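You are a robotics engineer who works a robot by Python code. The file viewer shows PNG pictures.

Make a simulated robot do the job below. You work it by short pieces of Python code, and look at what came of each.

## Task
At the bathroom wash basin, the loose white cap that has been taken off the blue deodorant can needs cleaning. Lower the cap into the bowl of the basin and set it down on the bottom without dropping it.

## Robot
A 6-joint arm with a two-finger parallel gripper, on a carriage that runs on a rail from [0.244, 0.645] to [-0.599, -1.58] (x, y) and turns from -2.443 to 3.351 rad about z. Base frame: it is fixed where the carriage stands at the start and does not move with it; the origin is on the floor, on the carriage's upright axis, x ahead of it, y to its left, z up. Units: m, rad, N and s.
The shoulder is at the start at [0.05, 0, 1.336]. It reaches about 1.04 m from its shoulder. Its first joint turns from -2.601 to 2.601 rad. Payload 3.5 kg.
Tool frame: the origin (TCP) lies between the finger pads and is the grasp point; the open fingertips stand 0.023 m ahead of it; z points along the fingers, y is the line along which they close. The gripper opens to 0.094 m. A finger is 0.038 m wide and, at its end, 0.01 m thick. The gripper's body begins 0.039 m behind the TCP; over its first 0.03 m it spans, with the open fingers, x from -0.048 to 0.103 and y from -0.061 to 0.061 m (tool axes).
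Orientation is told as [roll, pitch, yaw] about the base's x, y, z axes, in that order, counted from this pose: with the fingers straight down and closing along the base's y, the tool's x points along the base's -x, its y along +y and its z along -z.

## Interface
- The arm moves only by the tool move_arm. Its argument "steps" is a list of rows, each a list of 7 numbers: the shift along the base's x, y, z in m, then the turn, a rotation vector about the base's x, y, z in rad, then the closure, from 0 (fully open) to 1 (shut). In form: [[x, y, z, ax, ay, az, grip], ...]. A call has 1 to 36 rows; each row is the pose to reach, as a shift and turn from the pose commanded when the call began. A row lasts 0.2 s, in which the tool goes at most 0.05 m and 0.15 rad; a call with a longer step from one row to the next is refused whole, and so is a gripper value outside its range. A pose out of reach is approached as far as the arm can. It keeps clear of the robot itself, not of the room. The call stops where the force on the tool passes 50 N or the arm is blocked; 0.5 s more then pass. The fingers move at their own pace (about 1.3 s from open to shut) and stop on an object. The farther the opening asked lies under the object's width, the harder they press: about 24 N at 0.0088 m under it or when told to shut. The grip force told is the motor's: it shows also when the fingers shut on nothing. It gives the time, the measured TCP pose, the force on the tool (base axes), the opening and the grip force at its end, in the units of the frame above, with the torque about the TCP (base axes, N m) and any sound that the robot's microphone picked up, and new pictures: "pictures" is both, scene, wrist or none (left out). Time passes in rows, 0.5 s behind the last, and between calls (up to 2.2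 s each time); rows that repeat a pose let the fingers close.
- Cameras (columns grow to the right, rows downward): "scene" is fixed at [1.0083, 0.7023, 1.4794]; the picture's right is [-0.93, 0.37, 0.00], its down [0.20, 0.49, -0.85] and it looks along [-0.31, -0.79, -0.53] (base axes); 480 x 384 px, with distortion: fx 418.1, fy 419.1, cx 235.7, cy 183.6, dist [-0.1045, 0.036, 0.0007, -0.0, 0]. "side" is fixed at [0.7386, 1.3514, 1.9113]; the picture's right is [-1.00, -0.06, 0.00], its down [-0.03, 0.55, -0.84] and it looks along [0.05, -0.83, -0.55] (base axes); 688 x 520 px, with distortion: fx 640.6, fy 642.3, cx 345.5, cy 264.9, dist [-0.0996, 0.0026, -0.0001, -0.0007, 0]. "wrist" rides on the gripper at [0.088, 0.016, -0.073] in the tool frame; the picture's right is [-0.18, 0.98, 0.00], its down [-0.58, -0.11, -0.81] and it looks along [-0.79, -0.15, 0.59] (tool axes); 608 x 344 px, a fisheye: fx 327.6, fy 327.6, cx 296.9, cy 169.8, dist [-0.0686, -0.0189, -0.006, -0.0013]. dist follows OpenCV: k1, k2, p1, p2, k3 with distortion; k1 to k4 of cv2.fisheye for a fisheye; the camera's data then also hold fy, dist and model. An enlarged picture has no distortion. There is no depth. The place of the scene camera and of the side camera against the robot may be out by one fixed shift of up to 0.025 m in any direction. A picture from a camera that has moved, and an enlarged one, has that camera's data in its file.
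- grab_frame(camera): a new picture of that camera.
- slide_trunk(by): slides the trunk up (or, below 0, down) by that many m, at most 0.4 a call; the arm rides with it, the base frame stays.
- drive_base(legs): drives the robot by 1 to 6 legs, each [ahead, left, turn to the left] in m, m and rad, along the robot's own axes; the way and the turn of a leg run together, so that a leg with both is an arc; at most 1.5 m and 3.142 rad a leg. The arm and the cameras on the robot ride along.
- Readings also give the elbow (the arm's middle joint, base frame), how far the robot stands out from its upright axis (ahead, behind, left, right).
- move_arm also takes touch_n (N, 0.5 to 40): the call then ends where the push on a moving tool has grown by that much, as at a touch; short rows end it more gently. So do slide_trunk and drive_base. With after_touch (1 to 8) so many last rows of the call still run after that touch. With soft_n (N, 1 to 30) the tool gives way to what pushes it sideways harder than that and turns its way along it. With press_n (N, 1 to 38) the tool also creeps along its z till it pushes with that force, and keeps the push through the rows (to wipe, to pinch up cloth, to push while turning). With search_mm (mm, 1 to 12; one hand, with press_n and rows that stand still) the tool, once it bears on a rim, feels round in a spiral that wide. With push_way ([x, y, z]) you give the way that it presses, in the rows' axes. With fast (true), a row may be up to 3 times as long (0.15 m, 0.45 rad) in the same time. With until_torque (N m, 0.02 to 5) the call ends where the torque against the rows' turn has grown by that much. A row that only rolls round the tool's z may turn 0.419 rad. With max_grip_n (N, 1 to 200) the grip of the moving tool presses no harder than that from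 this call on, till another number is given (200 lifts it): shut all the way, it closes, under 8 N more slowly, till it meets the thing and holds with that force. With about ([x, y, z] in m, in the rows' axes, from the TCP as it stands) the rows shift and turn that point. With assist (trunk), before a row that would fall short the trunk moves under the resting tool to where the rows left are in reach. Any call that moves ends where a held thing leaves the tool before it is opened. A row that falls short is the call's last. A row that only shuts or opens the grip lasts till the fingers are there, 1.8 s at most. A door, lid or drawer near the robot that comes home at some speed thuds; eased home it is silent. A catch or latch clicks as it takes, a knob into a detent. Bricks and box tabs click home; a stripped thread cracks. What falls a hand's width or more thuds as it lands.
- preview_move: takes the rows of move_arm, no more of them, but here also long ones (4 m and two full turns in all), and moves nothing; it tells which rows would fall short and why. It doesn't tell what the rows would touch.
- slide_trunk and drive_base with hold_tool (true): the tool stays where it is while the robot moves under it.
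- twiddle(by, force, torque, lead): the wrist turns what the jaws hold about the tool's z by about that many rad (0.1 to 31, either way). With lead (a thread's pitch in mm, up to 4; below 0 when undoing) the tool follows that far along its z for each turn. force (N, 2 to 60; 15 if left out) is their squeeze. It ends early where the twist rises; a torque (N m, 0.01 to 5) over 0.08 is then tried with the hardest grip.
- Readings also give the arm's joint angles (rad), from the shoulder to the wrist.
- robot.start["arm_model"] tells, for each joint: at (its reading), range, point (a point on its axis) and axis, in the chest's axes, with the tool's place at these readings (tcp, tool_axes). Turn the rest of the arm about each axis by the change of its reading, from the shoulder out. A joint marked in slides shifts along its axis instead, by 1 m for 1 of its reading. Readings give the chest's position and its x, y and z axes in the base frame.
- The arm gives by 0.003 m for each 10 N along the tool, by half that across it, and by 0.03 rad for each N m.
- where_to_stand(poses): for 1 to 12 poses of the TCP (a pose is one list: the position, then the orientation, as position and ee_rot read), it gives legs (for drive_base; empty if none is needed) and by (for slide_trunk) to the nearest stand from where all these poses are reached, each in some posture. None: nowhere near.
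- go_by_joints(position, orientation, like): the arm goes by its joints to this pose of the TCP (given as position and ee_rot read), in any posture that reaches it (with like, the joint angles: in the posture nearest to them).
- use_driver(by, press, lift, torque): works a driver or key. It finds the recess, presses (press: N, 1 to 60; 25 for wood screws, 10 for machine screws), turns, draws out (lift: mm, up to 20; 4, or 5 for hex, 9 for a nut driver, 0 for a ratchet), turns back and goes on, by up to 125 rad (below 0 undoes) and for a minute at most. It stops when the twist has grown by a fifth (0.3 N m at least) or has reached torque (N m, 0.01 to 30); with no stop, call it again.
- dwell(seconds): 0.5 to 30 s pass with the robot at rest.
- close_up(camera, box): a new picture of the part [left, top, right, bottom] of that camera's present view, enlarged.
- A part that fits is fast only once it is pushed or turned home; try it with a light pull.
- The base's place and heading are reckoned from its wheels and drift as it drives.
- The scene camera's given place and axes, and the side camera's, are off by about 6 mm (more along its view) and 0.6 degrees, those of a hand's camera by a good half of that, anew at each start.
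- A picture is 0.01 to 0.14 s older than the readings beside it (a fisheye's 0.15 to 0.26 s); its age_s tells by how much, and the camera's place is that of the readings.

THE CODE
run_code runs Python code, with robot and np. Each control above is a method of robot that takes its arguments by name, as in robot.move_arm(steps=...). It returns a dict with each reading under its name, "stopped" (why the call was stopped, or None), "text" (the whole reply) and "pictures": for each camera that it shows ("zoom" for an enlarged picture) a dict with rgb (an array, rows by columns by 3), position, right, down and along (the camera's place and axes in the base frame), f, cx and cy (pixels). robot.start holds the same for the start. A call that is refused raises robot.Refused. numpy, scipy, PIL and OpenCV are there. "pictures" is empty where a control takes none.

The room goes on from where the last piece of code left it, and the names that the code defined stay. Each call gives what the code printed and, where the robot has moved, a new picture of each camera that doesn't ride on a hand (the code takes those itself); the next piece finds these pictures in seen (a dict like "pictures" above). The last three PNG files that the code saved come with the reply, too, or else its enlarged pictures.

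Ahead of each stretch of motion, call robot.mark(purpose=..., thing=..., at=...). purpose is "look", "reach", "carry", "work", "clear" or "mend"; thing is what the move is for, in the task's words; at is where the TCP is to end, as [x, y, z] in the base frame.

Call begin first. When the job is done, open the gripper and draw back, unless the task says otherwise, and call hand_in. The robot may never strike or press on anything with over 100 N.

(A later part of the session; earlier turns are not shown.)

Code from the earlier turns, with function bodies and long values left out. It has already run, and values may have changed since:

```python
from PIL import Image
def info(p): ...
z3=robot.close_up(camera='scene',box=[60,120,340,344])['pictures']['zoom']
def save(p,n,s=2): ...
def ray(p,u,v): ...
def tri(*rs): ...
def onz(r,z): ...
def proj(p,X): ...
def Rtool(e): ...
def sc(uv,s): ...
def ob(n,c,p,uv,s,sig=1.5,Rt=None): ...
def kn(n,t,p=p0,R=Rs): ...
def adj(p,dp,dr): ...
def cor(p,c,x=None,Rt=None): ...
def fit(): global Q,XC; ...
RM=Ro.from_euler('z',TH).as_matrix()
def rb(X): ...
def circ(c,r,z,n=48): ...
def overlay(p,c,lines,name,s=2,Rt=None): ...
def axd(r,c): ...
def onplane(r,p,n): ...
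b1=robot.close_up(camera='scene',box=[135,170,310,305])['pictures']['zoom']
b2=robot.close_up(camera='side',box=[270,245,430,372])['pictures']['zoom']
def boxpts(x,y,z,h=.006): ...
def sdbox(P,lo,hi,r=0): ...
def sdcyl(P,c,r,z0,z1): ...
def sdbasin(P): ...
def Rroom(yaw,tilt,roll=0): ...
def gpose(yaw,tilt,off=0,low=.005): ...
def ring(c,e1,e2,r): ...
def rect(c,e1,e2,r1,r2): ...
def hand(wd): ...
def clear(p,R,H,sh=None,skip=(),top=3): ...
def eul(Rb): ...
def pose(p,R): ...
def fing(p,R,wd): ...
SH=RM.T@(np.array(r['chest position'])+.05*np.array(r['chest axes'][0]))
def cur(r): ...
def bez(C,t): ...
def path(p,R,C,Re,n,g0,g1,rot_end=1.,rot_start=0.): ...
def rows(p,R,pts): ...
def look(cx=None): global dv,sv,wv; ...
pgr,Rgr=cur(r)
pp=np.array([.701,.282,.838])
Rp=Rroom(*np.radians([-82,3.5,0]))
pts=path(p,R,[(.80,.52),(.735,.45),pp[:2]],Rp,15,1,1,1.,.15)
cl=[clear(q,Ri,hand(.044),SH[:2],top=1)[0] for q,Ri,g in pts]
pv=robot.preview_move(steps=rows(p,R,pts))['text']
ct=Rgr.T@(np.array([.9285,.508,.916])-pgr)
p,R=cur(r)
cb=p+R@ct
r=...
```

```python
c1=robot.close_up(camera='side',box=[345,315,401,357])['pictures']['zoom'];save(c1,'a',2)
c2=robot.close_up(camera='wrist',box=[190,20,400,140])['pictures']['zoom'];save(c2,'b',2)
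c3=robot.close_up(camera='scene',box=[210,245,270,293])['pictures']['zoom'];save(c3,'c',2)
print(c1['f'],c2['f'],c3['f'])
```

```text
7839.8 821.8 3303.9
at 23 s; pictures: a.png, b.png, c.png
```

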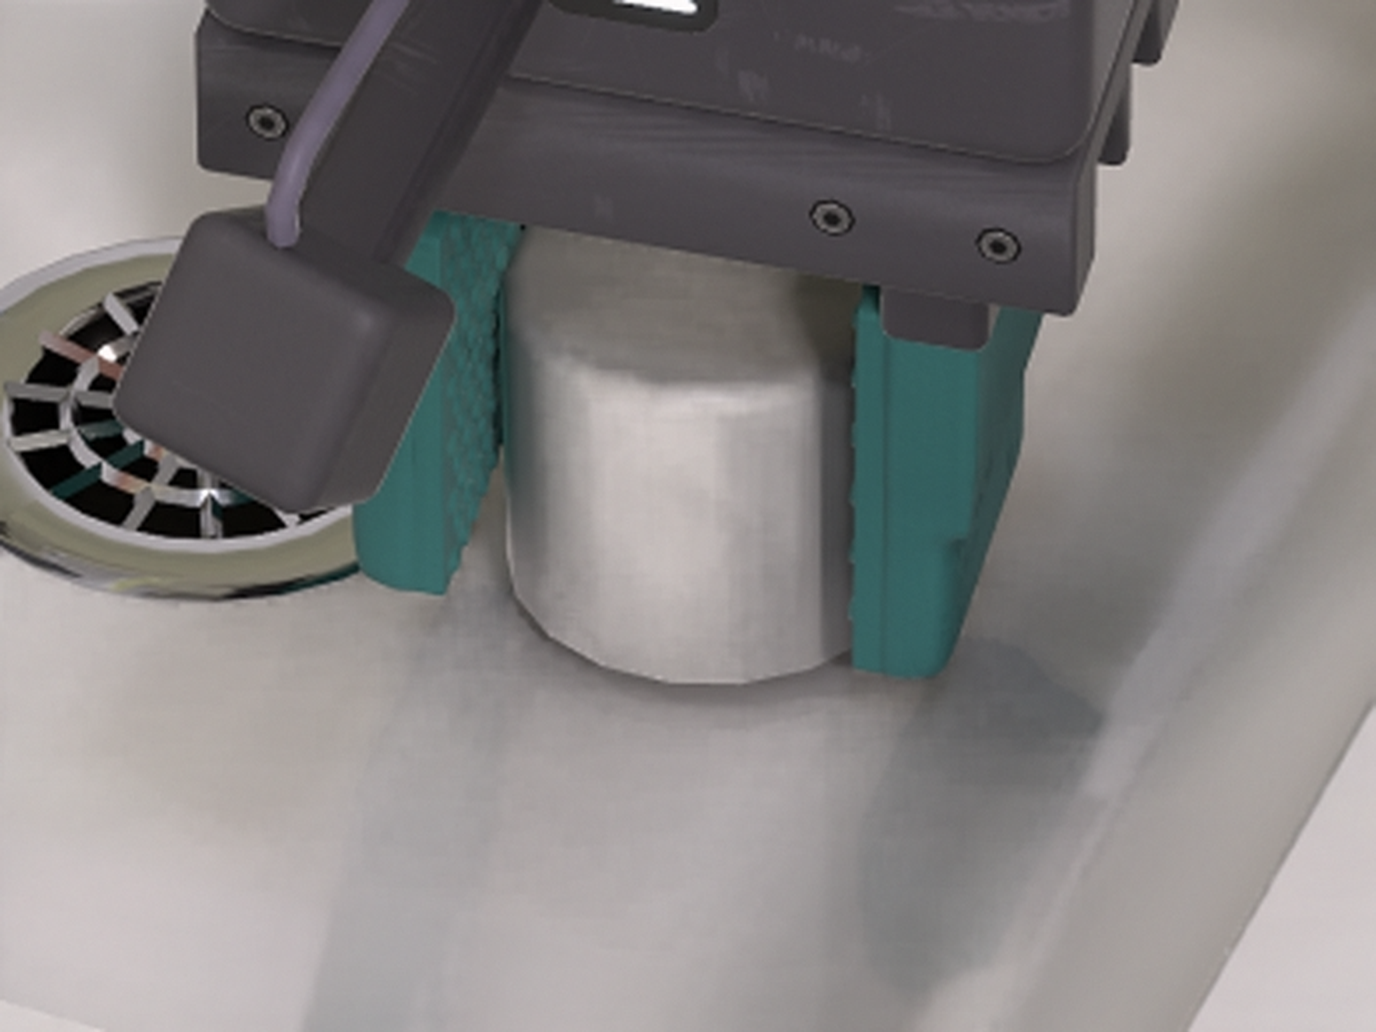

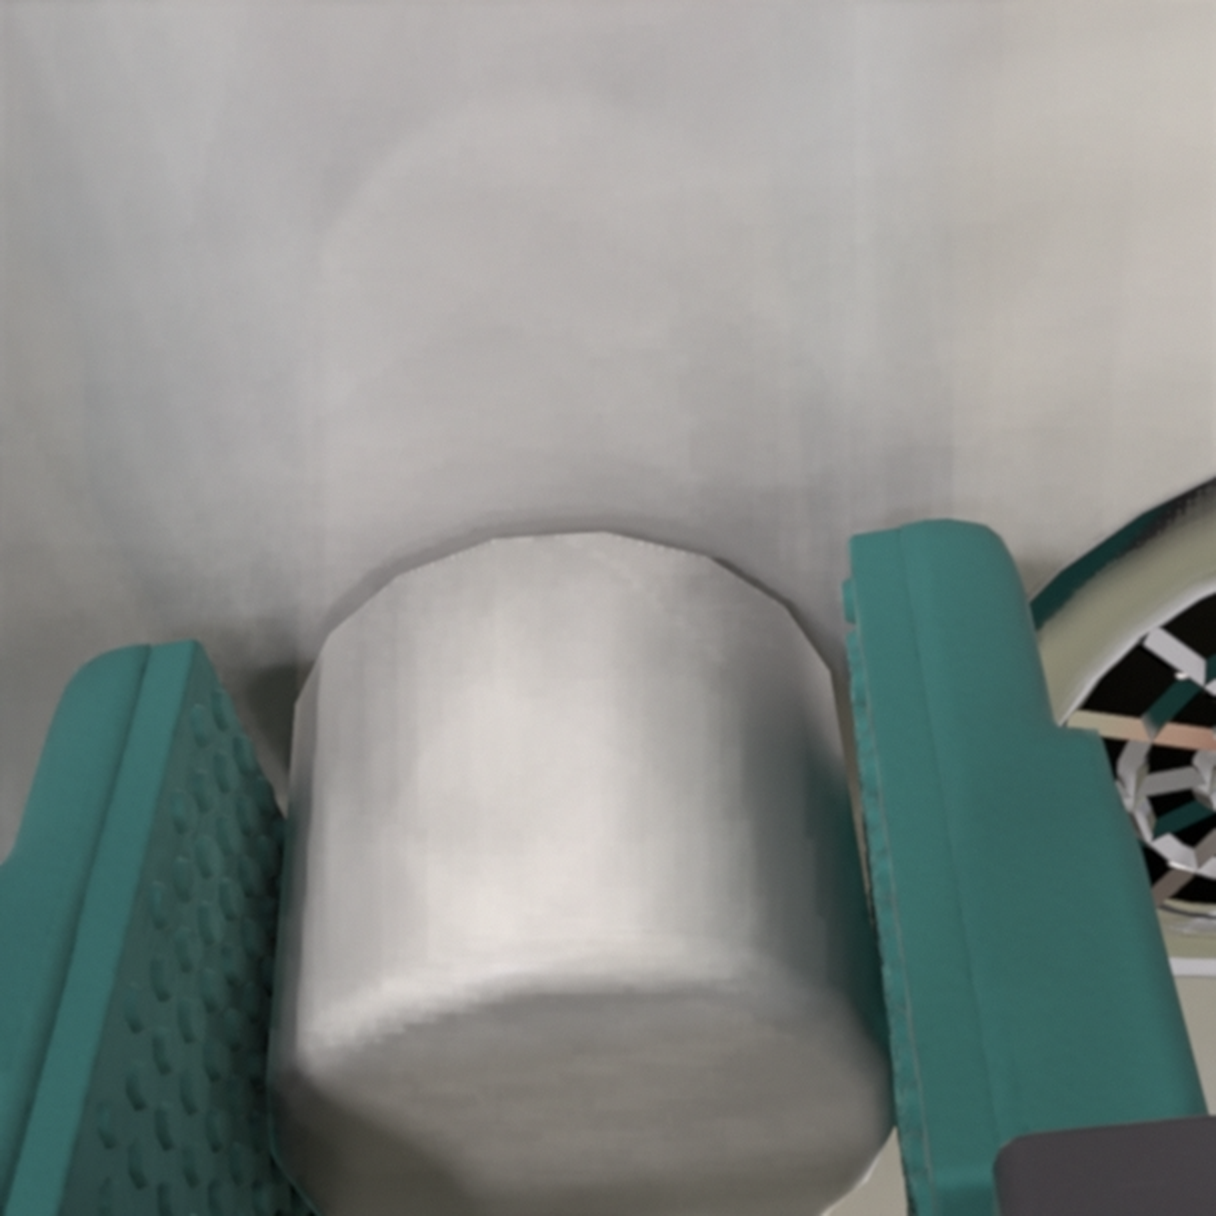

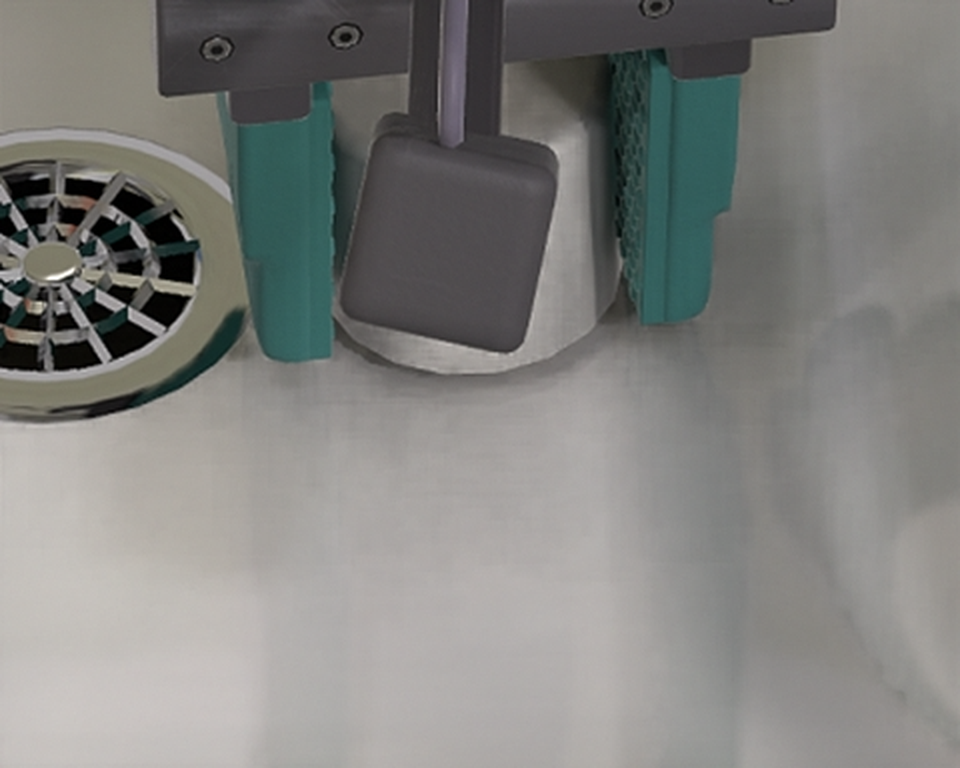

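```python
robot.mark(purpose='carry',thing='loose white cap',at=[r['position'][0],r['position'][1],r['position'][2]-.0015])
r=robot.slide_trunk(by=-.0015);print(r['text'])
c1=robot.close_up(camera='side',box=[345,315,401,357])['pictures']['zoom'];save(c1,'a',1)
c2=robot.close_up(camera='wrist',box=[190,20,400,140])['pictures']['zoom'];save(c2,'b',1)
```

```text
time: 23.8
position: [0.7543, 0.0155, 0.8433]
ee_rot: [0.004, -0.062, -1.789]
ft_force: [0.2, 0.1, -0.9]
moment: [-0.02, -0.02, -0.02]
width: 0.0437
grasp_force: 8.3
joint angles: [0.023, 0.0, 0.141, 0.147, -0.054, -1.539, 1.1]
elbow: [0.6808, 0.0898, 1.0153]
trunk travel left (down, up): [-0.54, 0.43]
robot x, y, heading: [0.1892, 0.497, -0.669]
stands out: [0.848, 0.228, 0.39, 2.354]
chest position: [0.1881, 0.4949, 1.0155]
chest axes: [[0.7851, -0.6193, -0.0001], [0.6193, 0.7851, 0.0], [0.0001, -0.0001, 1.0]]
at 24 s; pictures: scene, side, a.png, b.png
```

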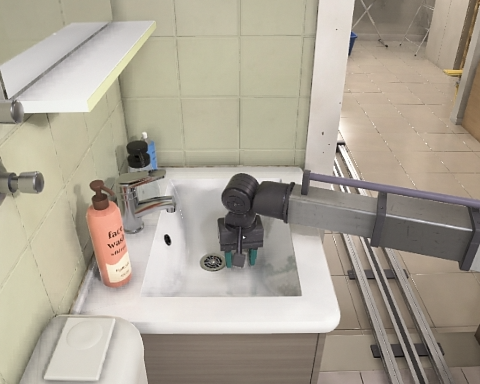

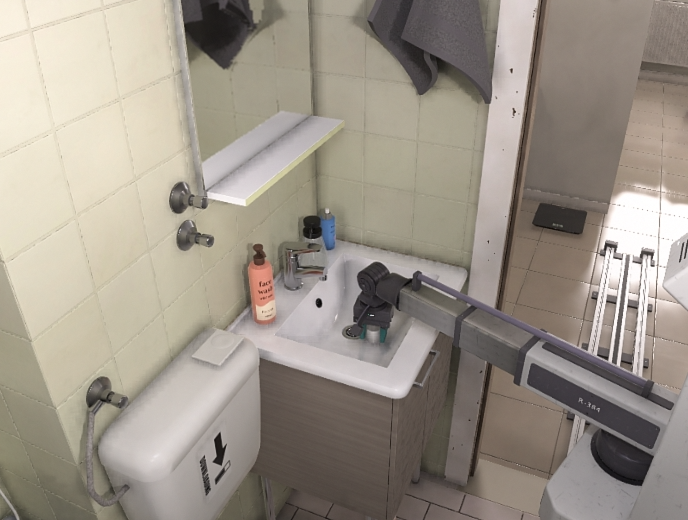

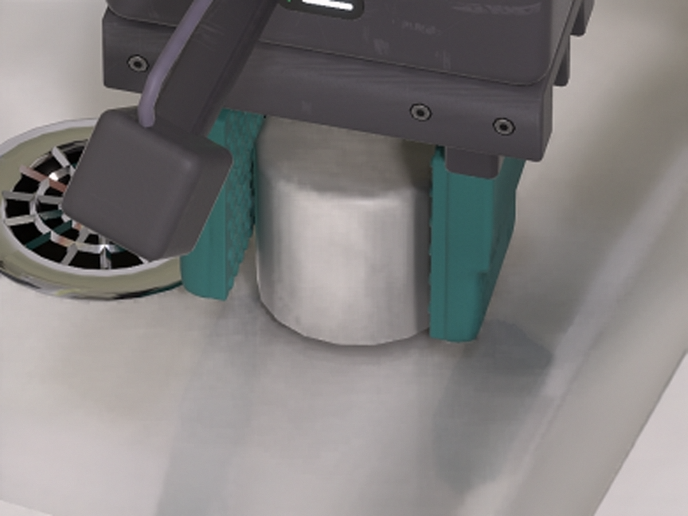

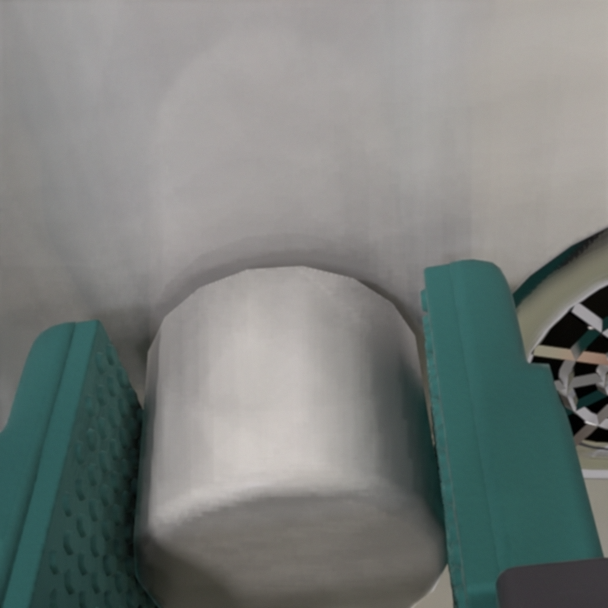

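```python
robot.mark(purpose='carry',thing='loose white cap',at=[r['position'][0],r['position'][1],r['position'][2]-.0035])
r=robot.slide_trunk(by=-.0035);print(r['text'])
c1=robot.close_up(camera='side',box=[345,315,401,357])['pictures']['zoom'];save(c1,'a',1)
c2=robot.close_up(camera='wrist',box=[190,20,400,140])['pictures']['zoom'];save(c2,'b',1)
```

```text
time: 24.4
position: [0.7547, 0.0156, 0.8413]
ee_rot: [-0.01, -0.065, -1.787]
ft_force: [5.1, -3.6, 35.2]
moment: [0.2, 0.51, 0.05]
width: 0.0436
grasp_force: 8.5
joint angles: [0.021, 0.0, 0.143, 0.148, -0.061, -1.552, 1.1]
elbow: [0.6825, 0.0856, 1.0104]
trunk travel left (down, up): [-0.537, 0.433]
robot x, y, heading: [0.1892, 0.497, -0.669]
stands out: [0.848, 0.228, 0.39, 2.353]
chest position: [0.1862, 0.4958, 1.0122]
chest axes: [[0.7851, -0.6193, 0.0019], [0.6193, 0.7851, -0.0001], [-0.0014, 0.0012, 1.0]]
at 24 s; pictures: scene, side, a.png, b.png
```

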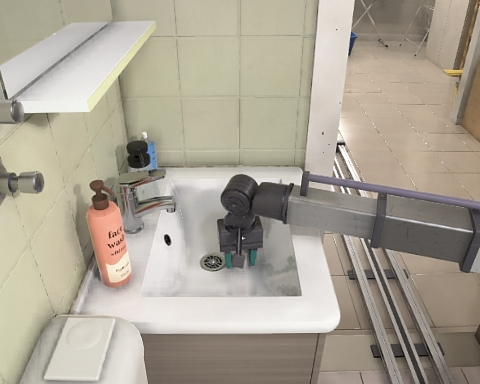

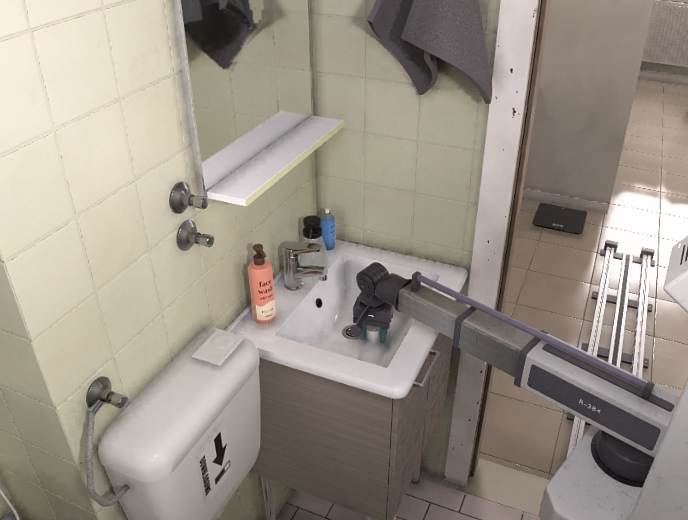

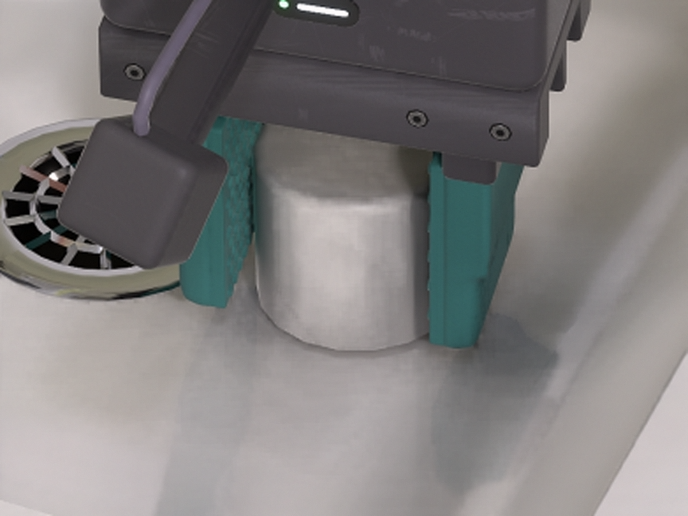

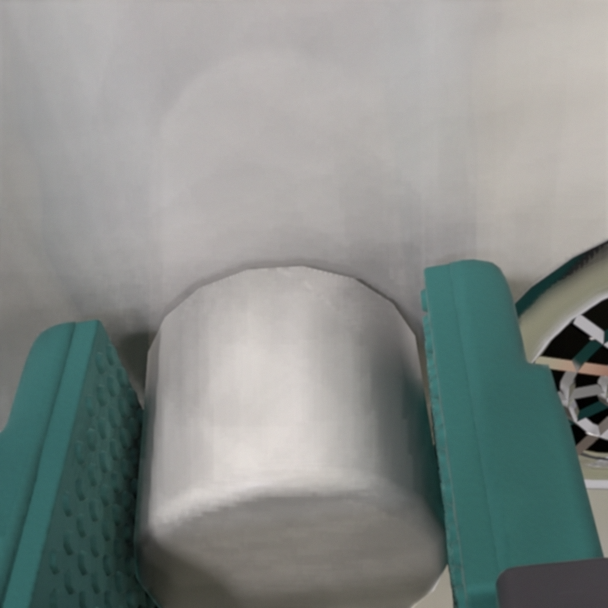

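```python
robot.mark(purpose='clear',thing='loose white cap',at=[r['position'][0],r['position'][1],1.03])
r=robot.move_arm(steps=[[0,0,0,0,0,0,1-.055/.094]]);print(r['text'])
c1=robot.close_up(camera='side',box=[345,315,401,357])['pictures']['zoom'];save(c1,'a',1)
c2=robot.close_up(camera='wrist',box=[170,30,420,200])['pictures']['zoom'];save(c2,'b',1)
```

```text
time: 26.0
position: [0.7602, 0.0136, 0.841]
ee_rot: [-0.03, -0.061, -1.787]
ft_force: [10.8, -5.0, 14.9]
mean force: [5.97, -2.83, 15.23]
moment: [0.28, 0.24, -0.12]
width: 0.0522
grasp_force: 0.0
joint angles: [0.017, 0.0, 0.147, 0.152, -0.066, -1.571, 1.103]
elbow: [0.6892, 0.0879, 1.0157]
joints allow a turn about the tool's z of: [1.92, -4.014]
trunk travel left (down, up): [-0.538, 0.432]
robot x, y, heading: [0.1892, 0.497, -0.669]
stands out: [0.847, 0.228, 0.39, 2.354]
chest position: [0.1873, 0.4954, 1.0133]
chest axes: [[0.7853, -0.6192, 0.0002], [0.6192, 0.7853, -0.0003], [0.0, 0.0003, 1.0]]
at 26 s; pictures: scene, side, a.png, b.png
```

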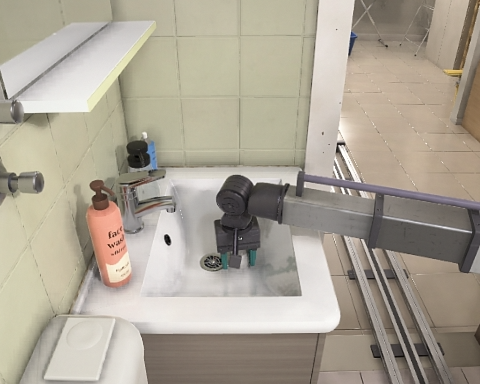

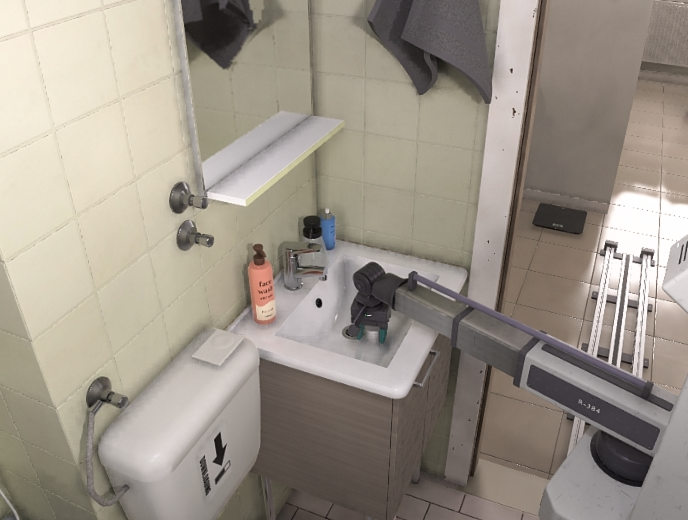

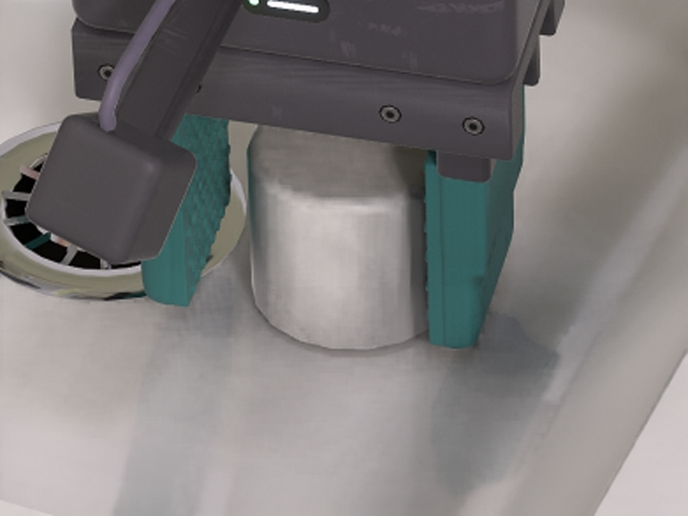

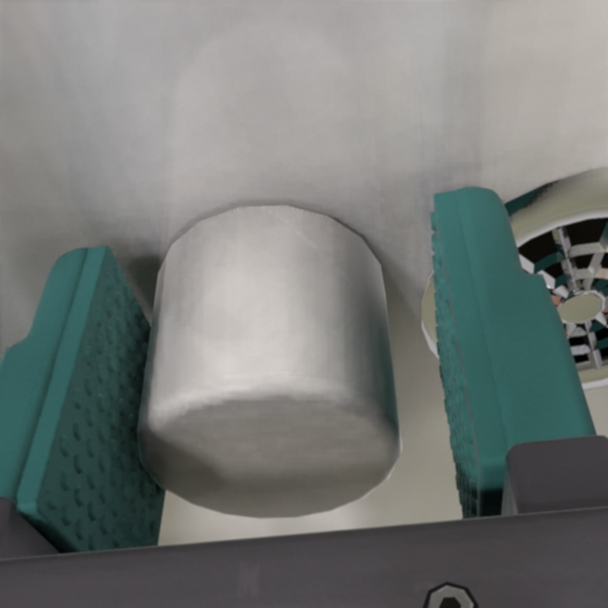

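```python
r=robot.slide_trunk(by=.19);print(r['text'])
c1=robot.close_up(camera='side',box=[335,305,411,362])['pictures']['zoom'];save(c1,'a',1)
c3=robot.close_up(camera='scene',box=[190,225,280,297])['pictures']['zoom'];save(c3,'b',2)
```

```text
time: 28.5
position: [0.7564, 0.0152, 1.0301]
ee_rot: [-0.024, -0.065, -1.785]
ft_force: [-0.3, 0.4, 0.6]
moment: [0.06, -0.03, -0.03]
width: 0.0546
grasp_force: 0.0
joint angles: [0.019, 0.0, 0.145, 0.148, -0.066, -1.564, 1.1]
elbow: [0.6842, 0.0897, 1.2003]
trunk travel left (down, up): [-0.728, 0.242]
robot x, y, heading: [0.1892, 0.497, -0.669]
stands out: [0.848, 0.228, 0.39, 2.354]
chest position: [0.1874, 0.4942, 1.2035]
chest axes: [[0.7851, -0.6193, 0.0001], [0.6193, 0.7851, 0.0], [-0.0001, 0.0, 1.0]]
at 29 s; pictures: scene, side, a.png, b.png
```

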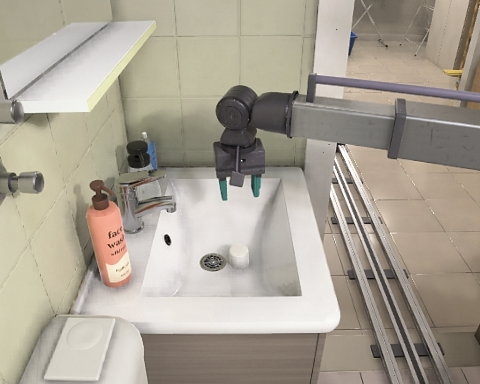

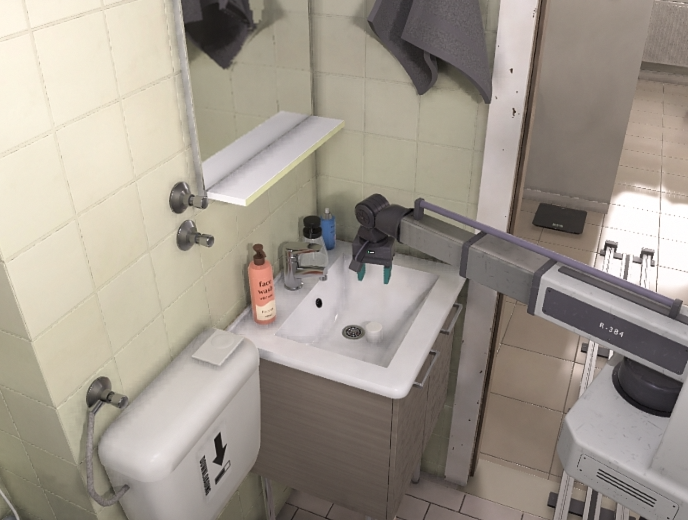

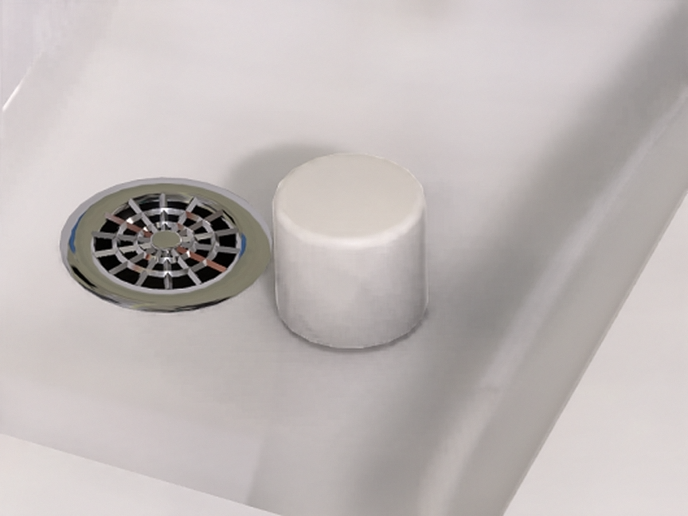

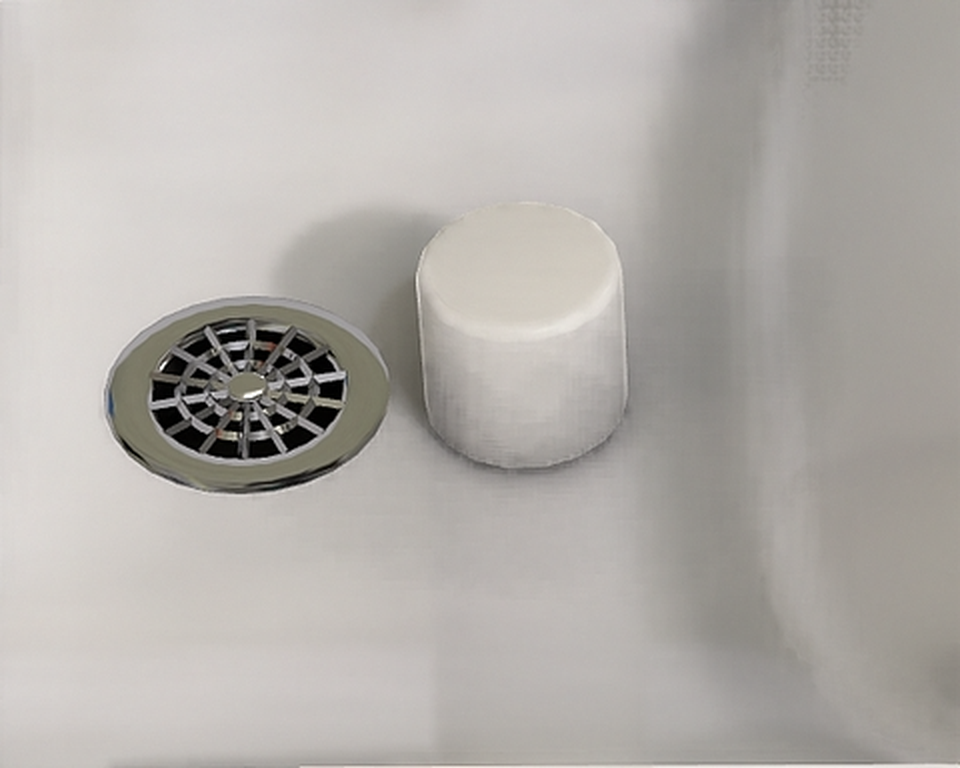

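```python
p,R=cur(r);pts=path(p,R,[(.58,.33)],R,6,0,0)
robot.mark(purpose='clear',thing='loose white cap',at=[float(x) for x in RM@pts[-1][0]])
r=robot.move_arm(steps=rows(p,R,pts));print(r['text'])
c4=robot.close_up(camera='scene',box=[190,225,280,297])['pictures']['zoom'];save(c4,'a',2)
e3=robot.close_up(camera='scene',box=[60,120,340,344])['pictures']['zoom']
Image.fromarray(np.hstack([z3['rgb'],e3['rgb']])).save('b.png')
```

```text
time: 30.2
position: [0.6586, 0.1026, 1.0314]
ee_rot: [-0.022, -0.065, -1.785]
ft_force: [-0.7, 0.9, -0.1]
moment: [0.01, 0.01, 0.0]
width: 0.0933
grasp_force: 0.1
joint angles: [0.007, 0.0, 0.079, 0.084, -0.068, -1.564, 1.112]
elbow: [0.5894, 0.1761, 1.1997]
joints allow a turn about the tool's z of: [1.745, -4.014]
trunk travel left (down, up): [-0.728, 0.242]
robot x, y, heading: [0.1892, 0.497, -0.669]
stands out: [0.848, 0.228, 0.39, 2.353]
chest position: [0.1876, 0.4941, 1.203]
chest axes: [[0.7851, -0.6193, -0.0002], [0.6193, 0.7851, 0.0], [0.0001, -0.0001, 1.0]]
at 30 s; pictures: scene, side, a.png, b.png
```

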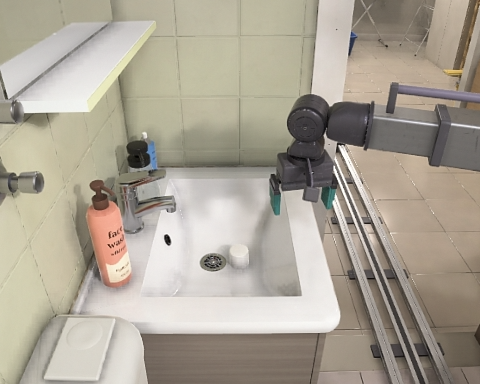

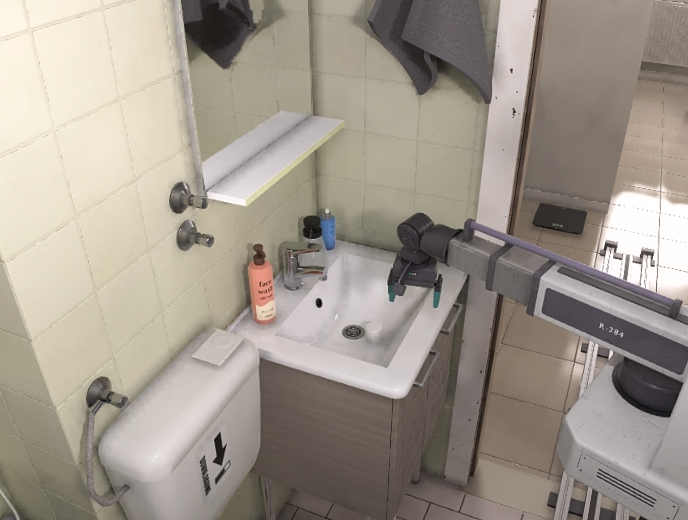

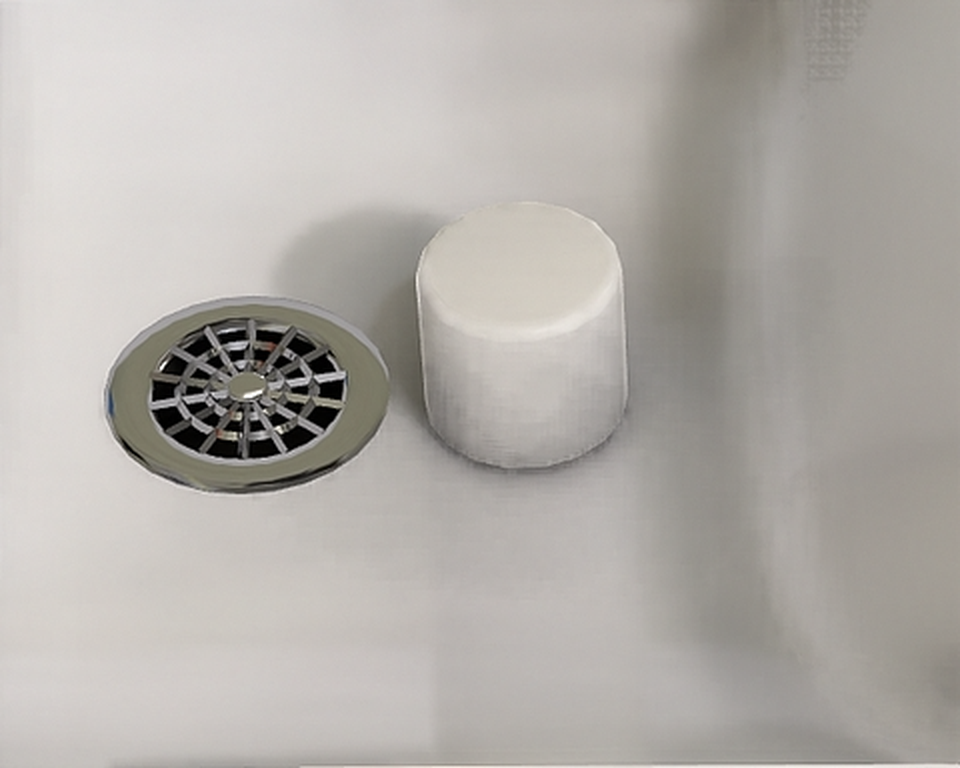

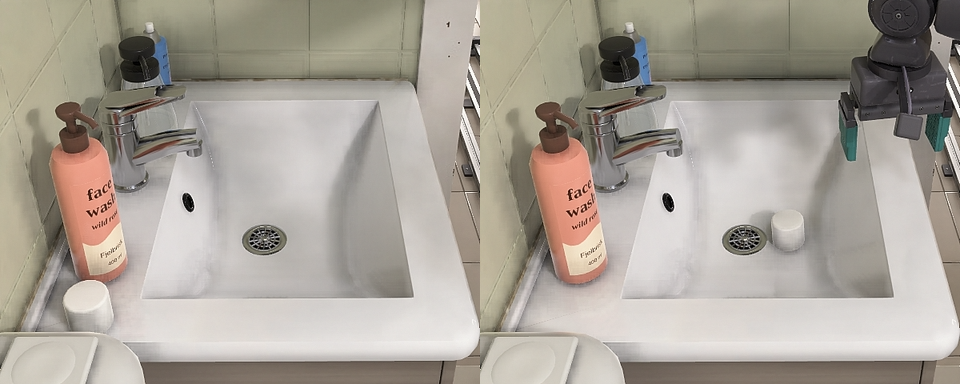

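Request:
hand_in()

```text
Handed in.
```

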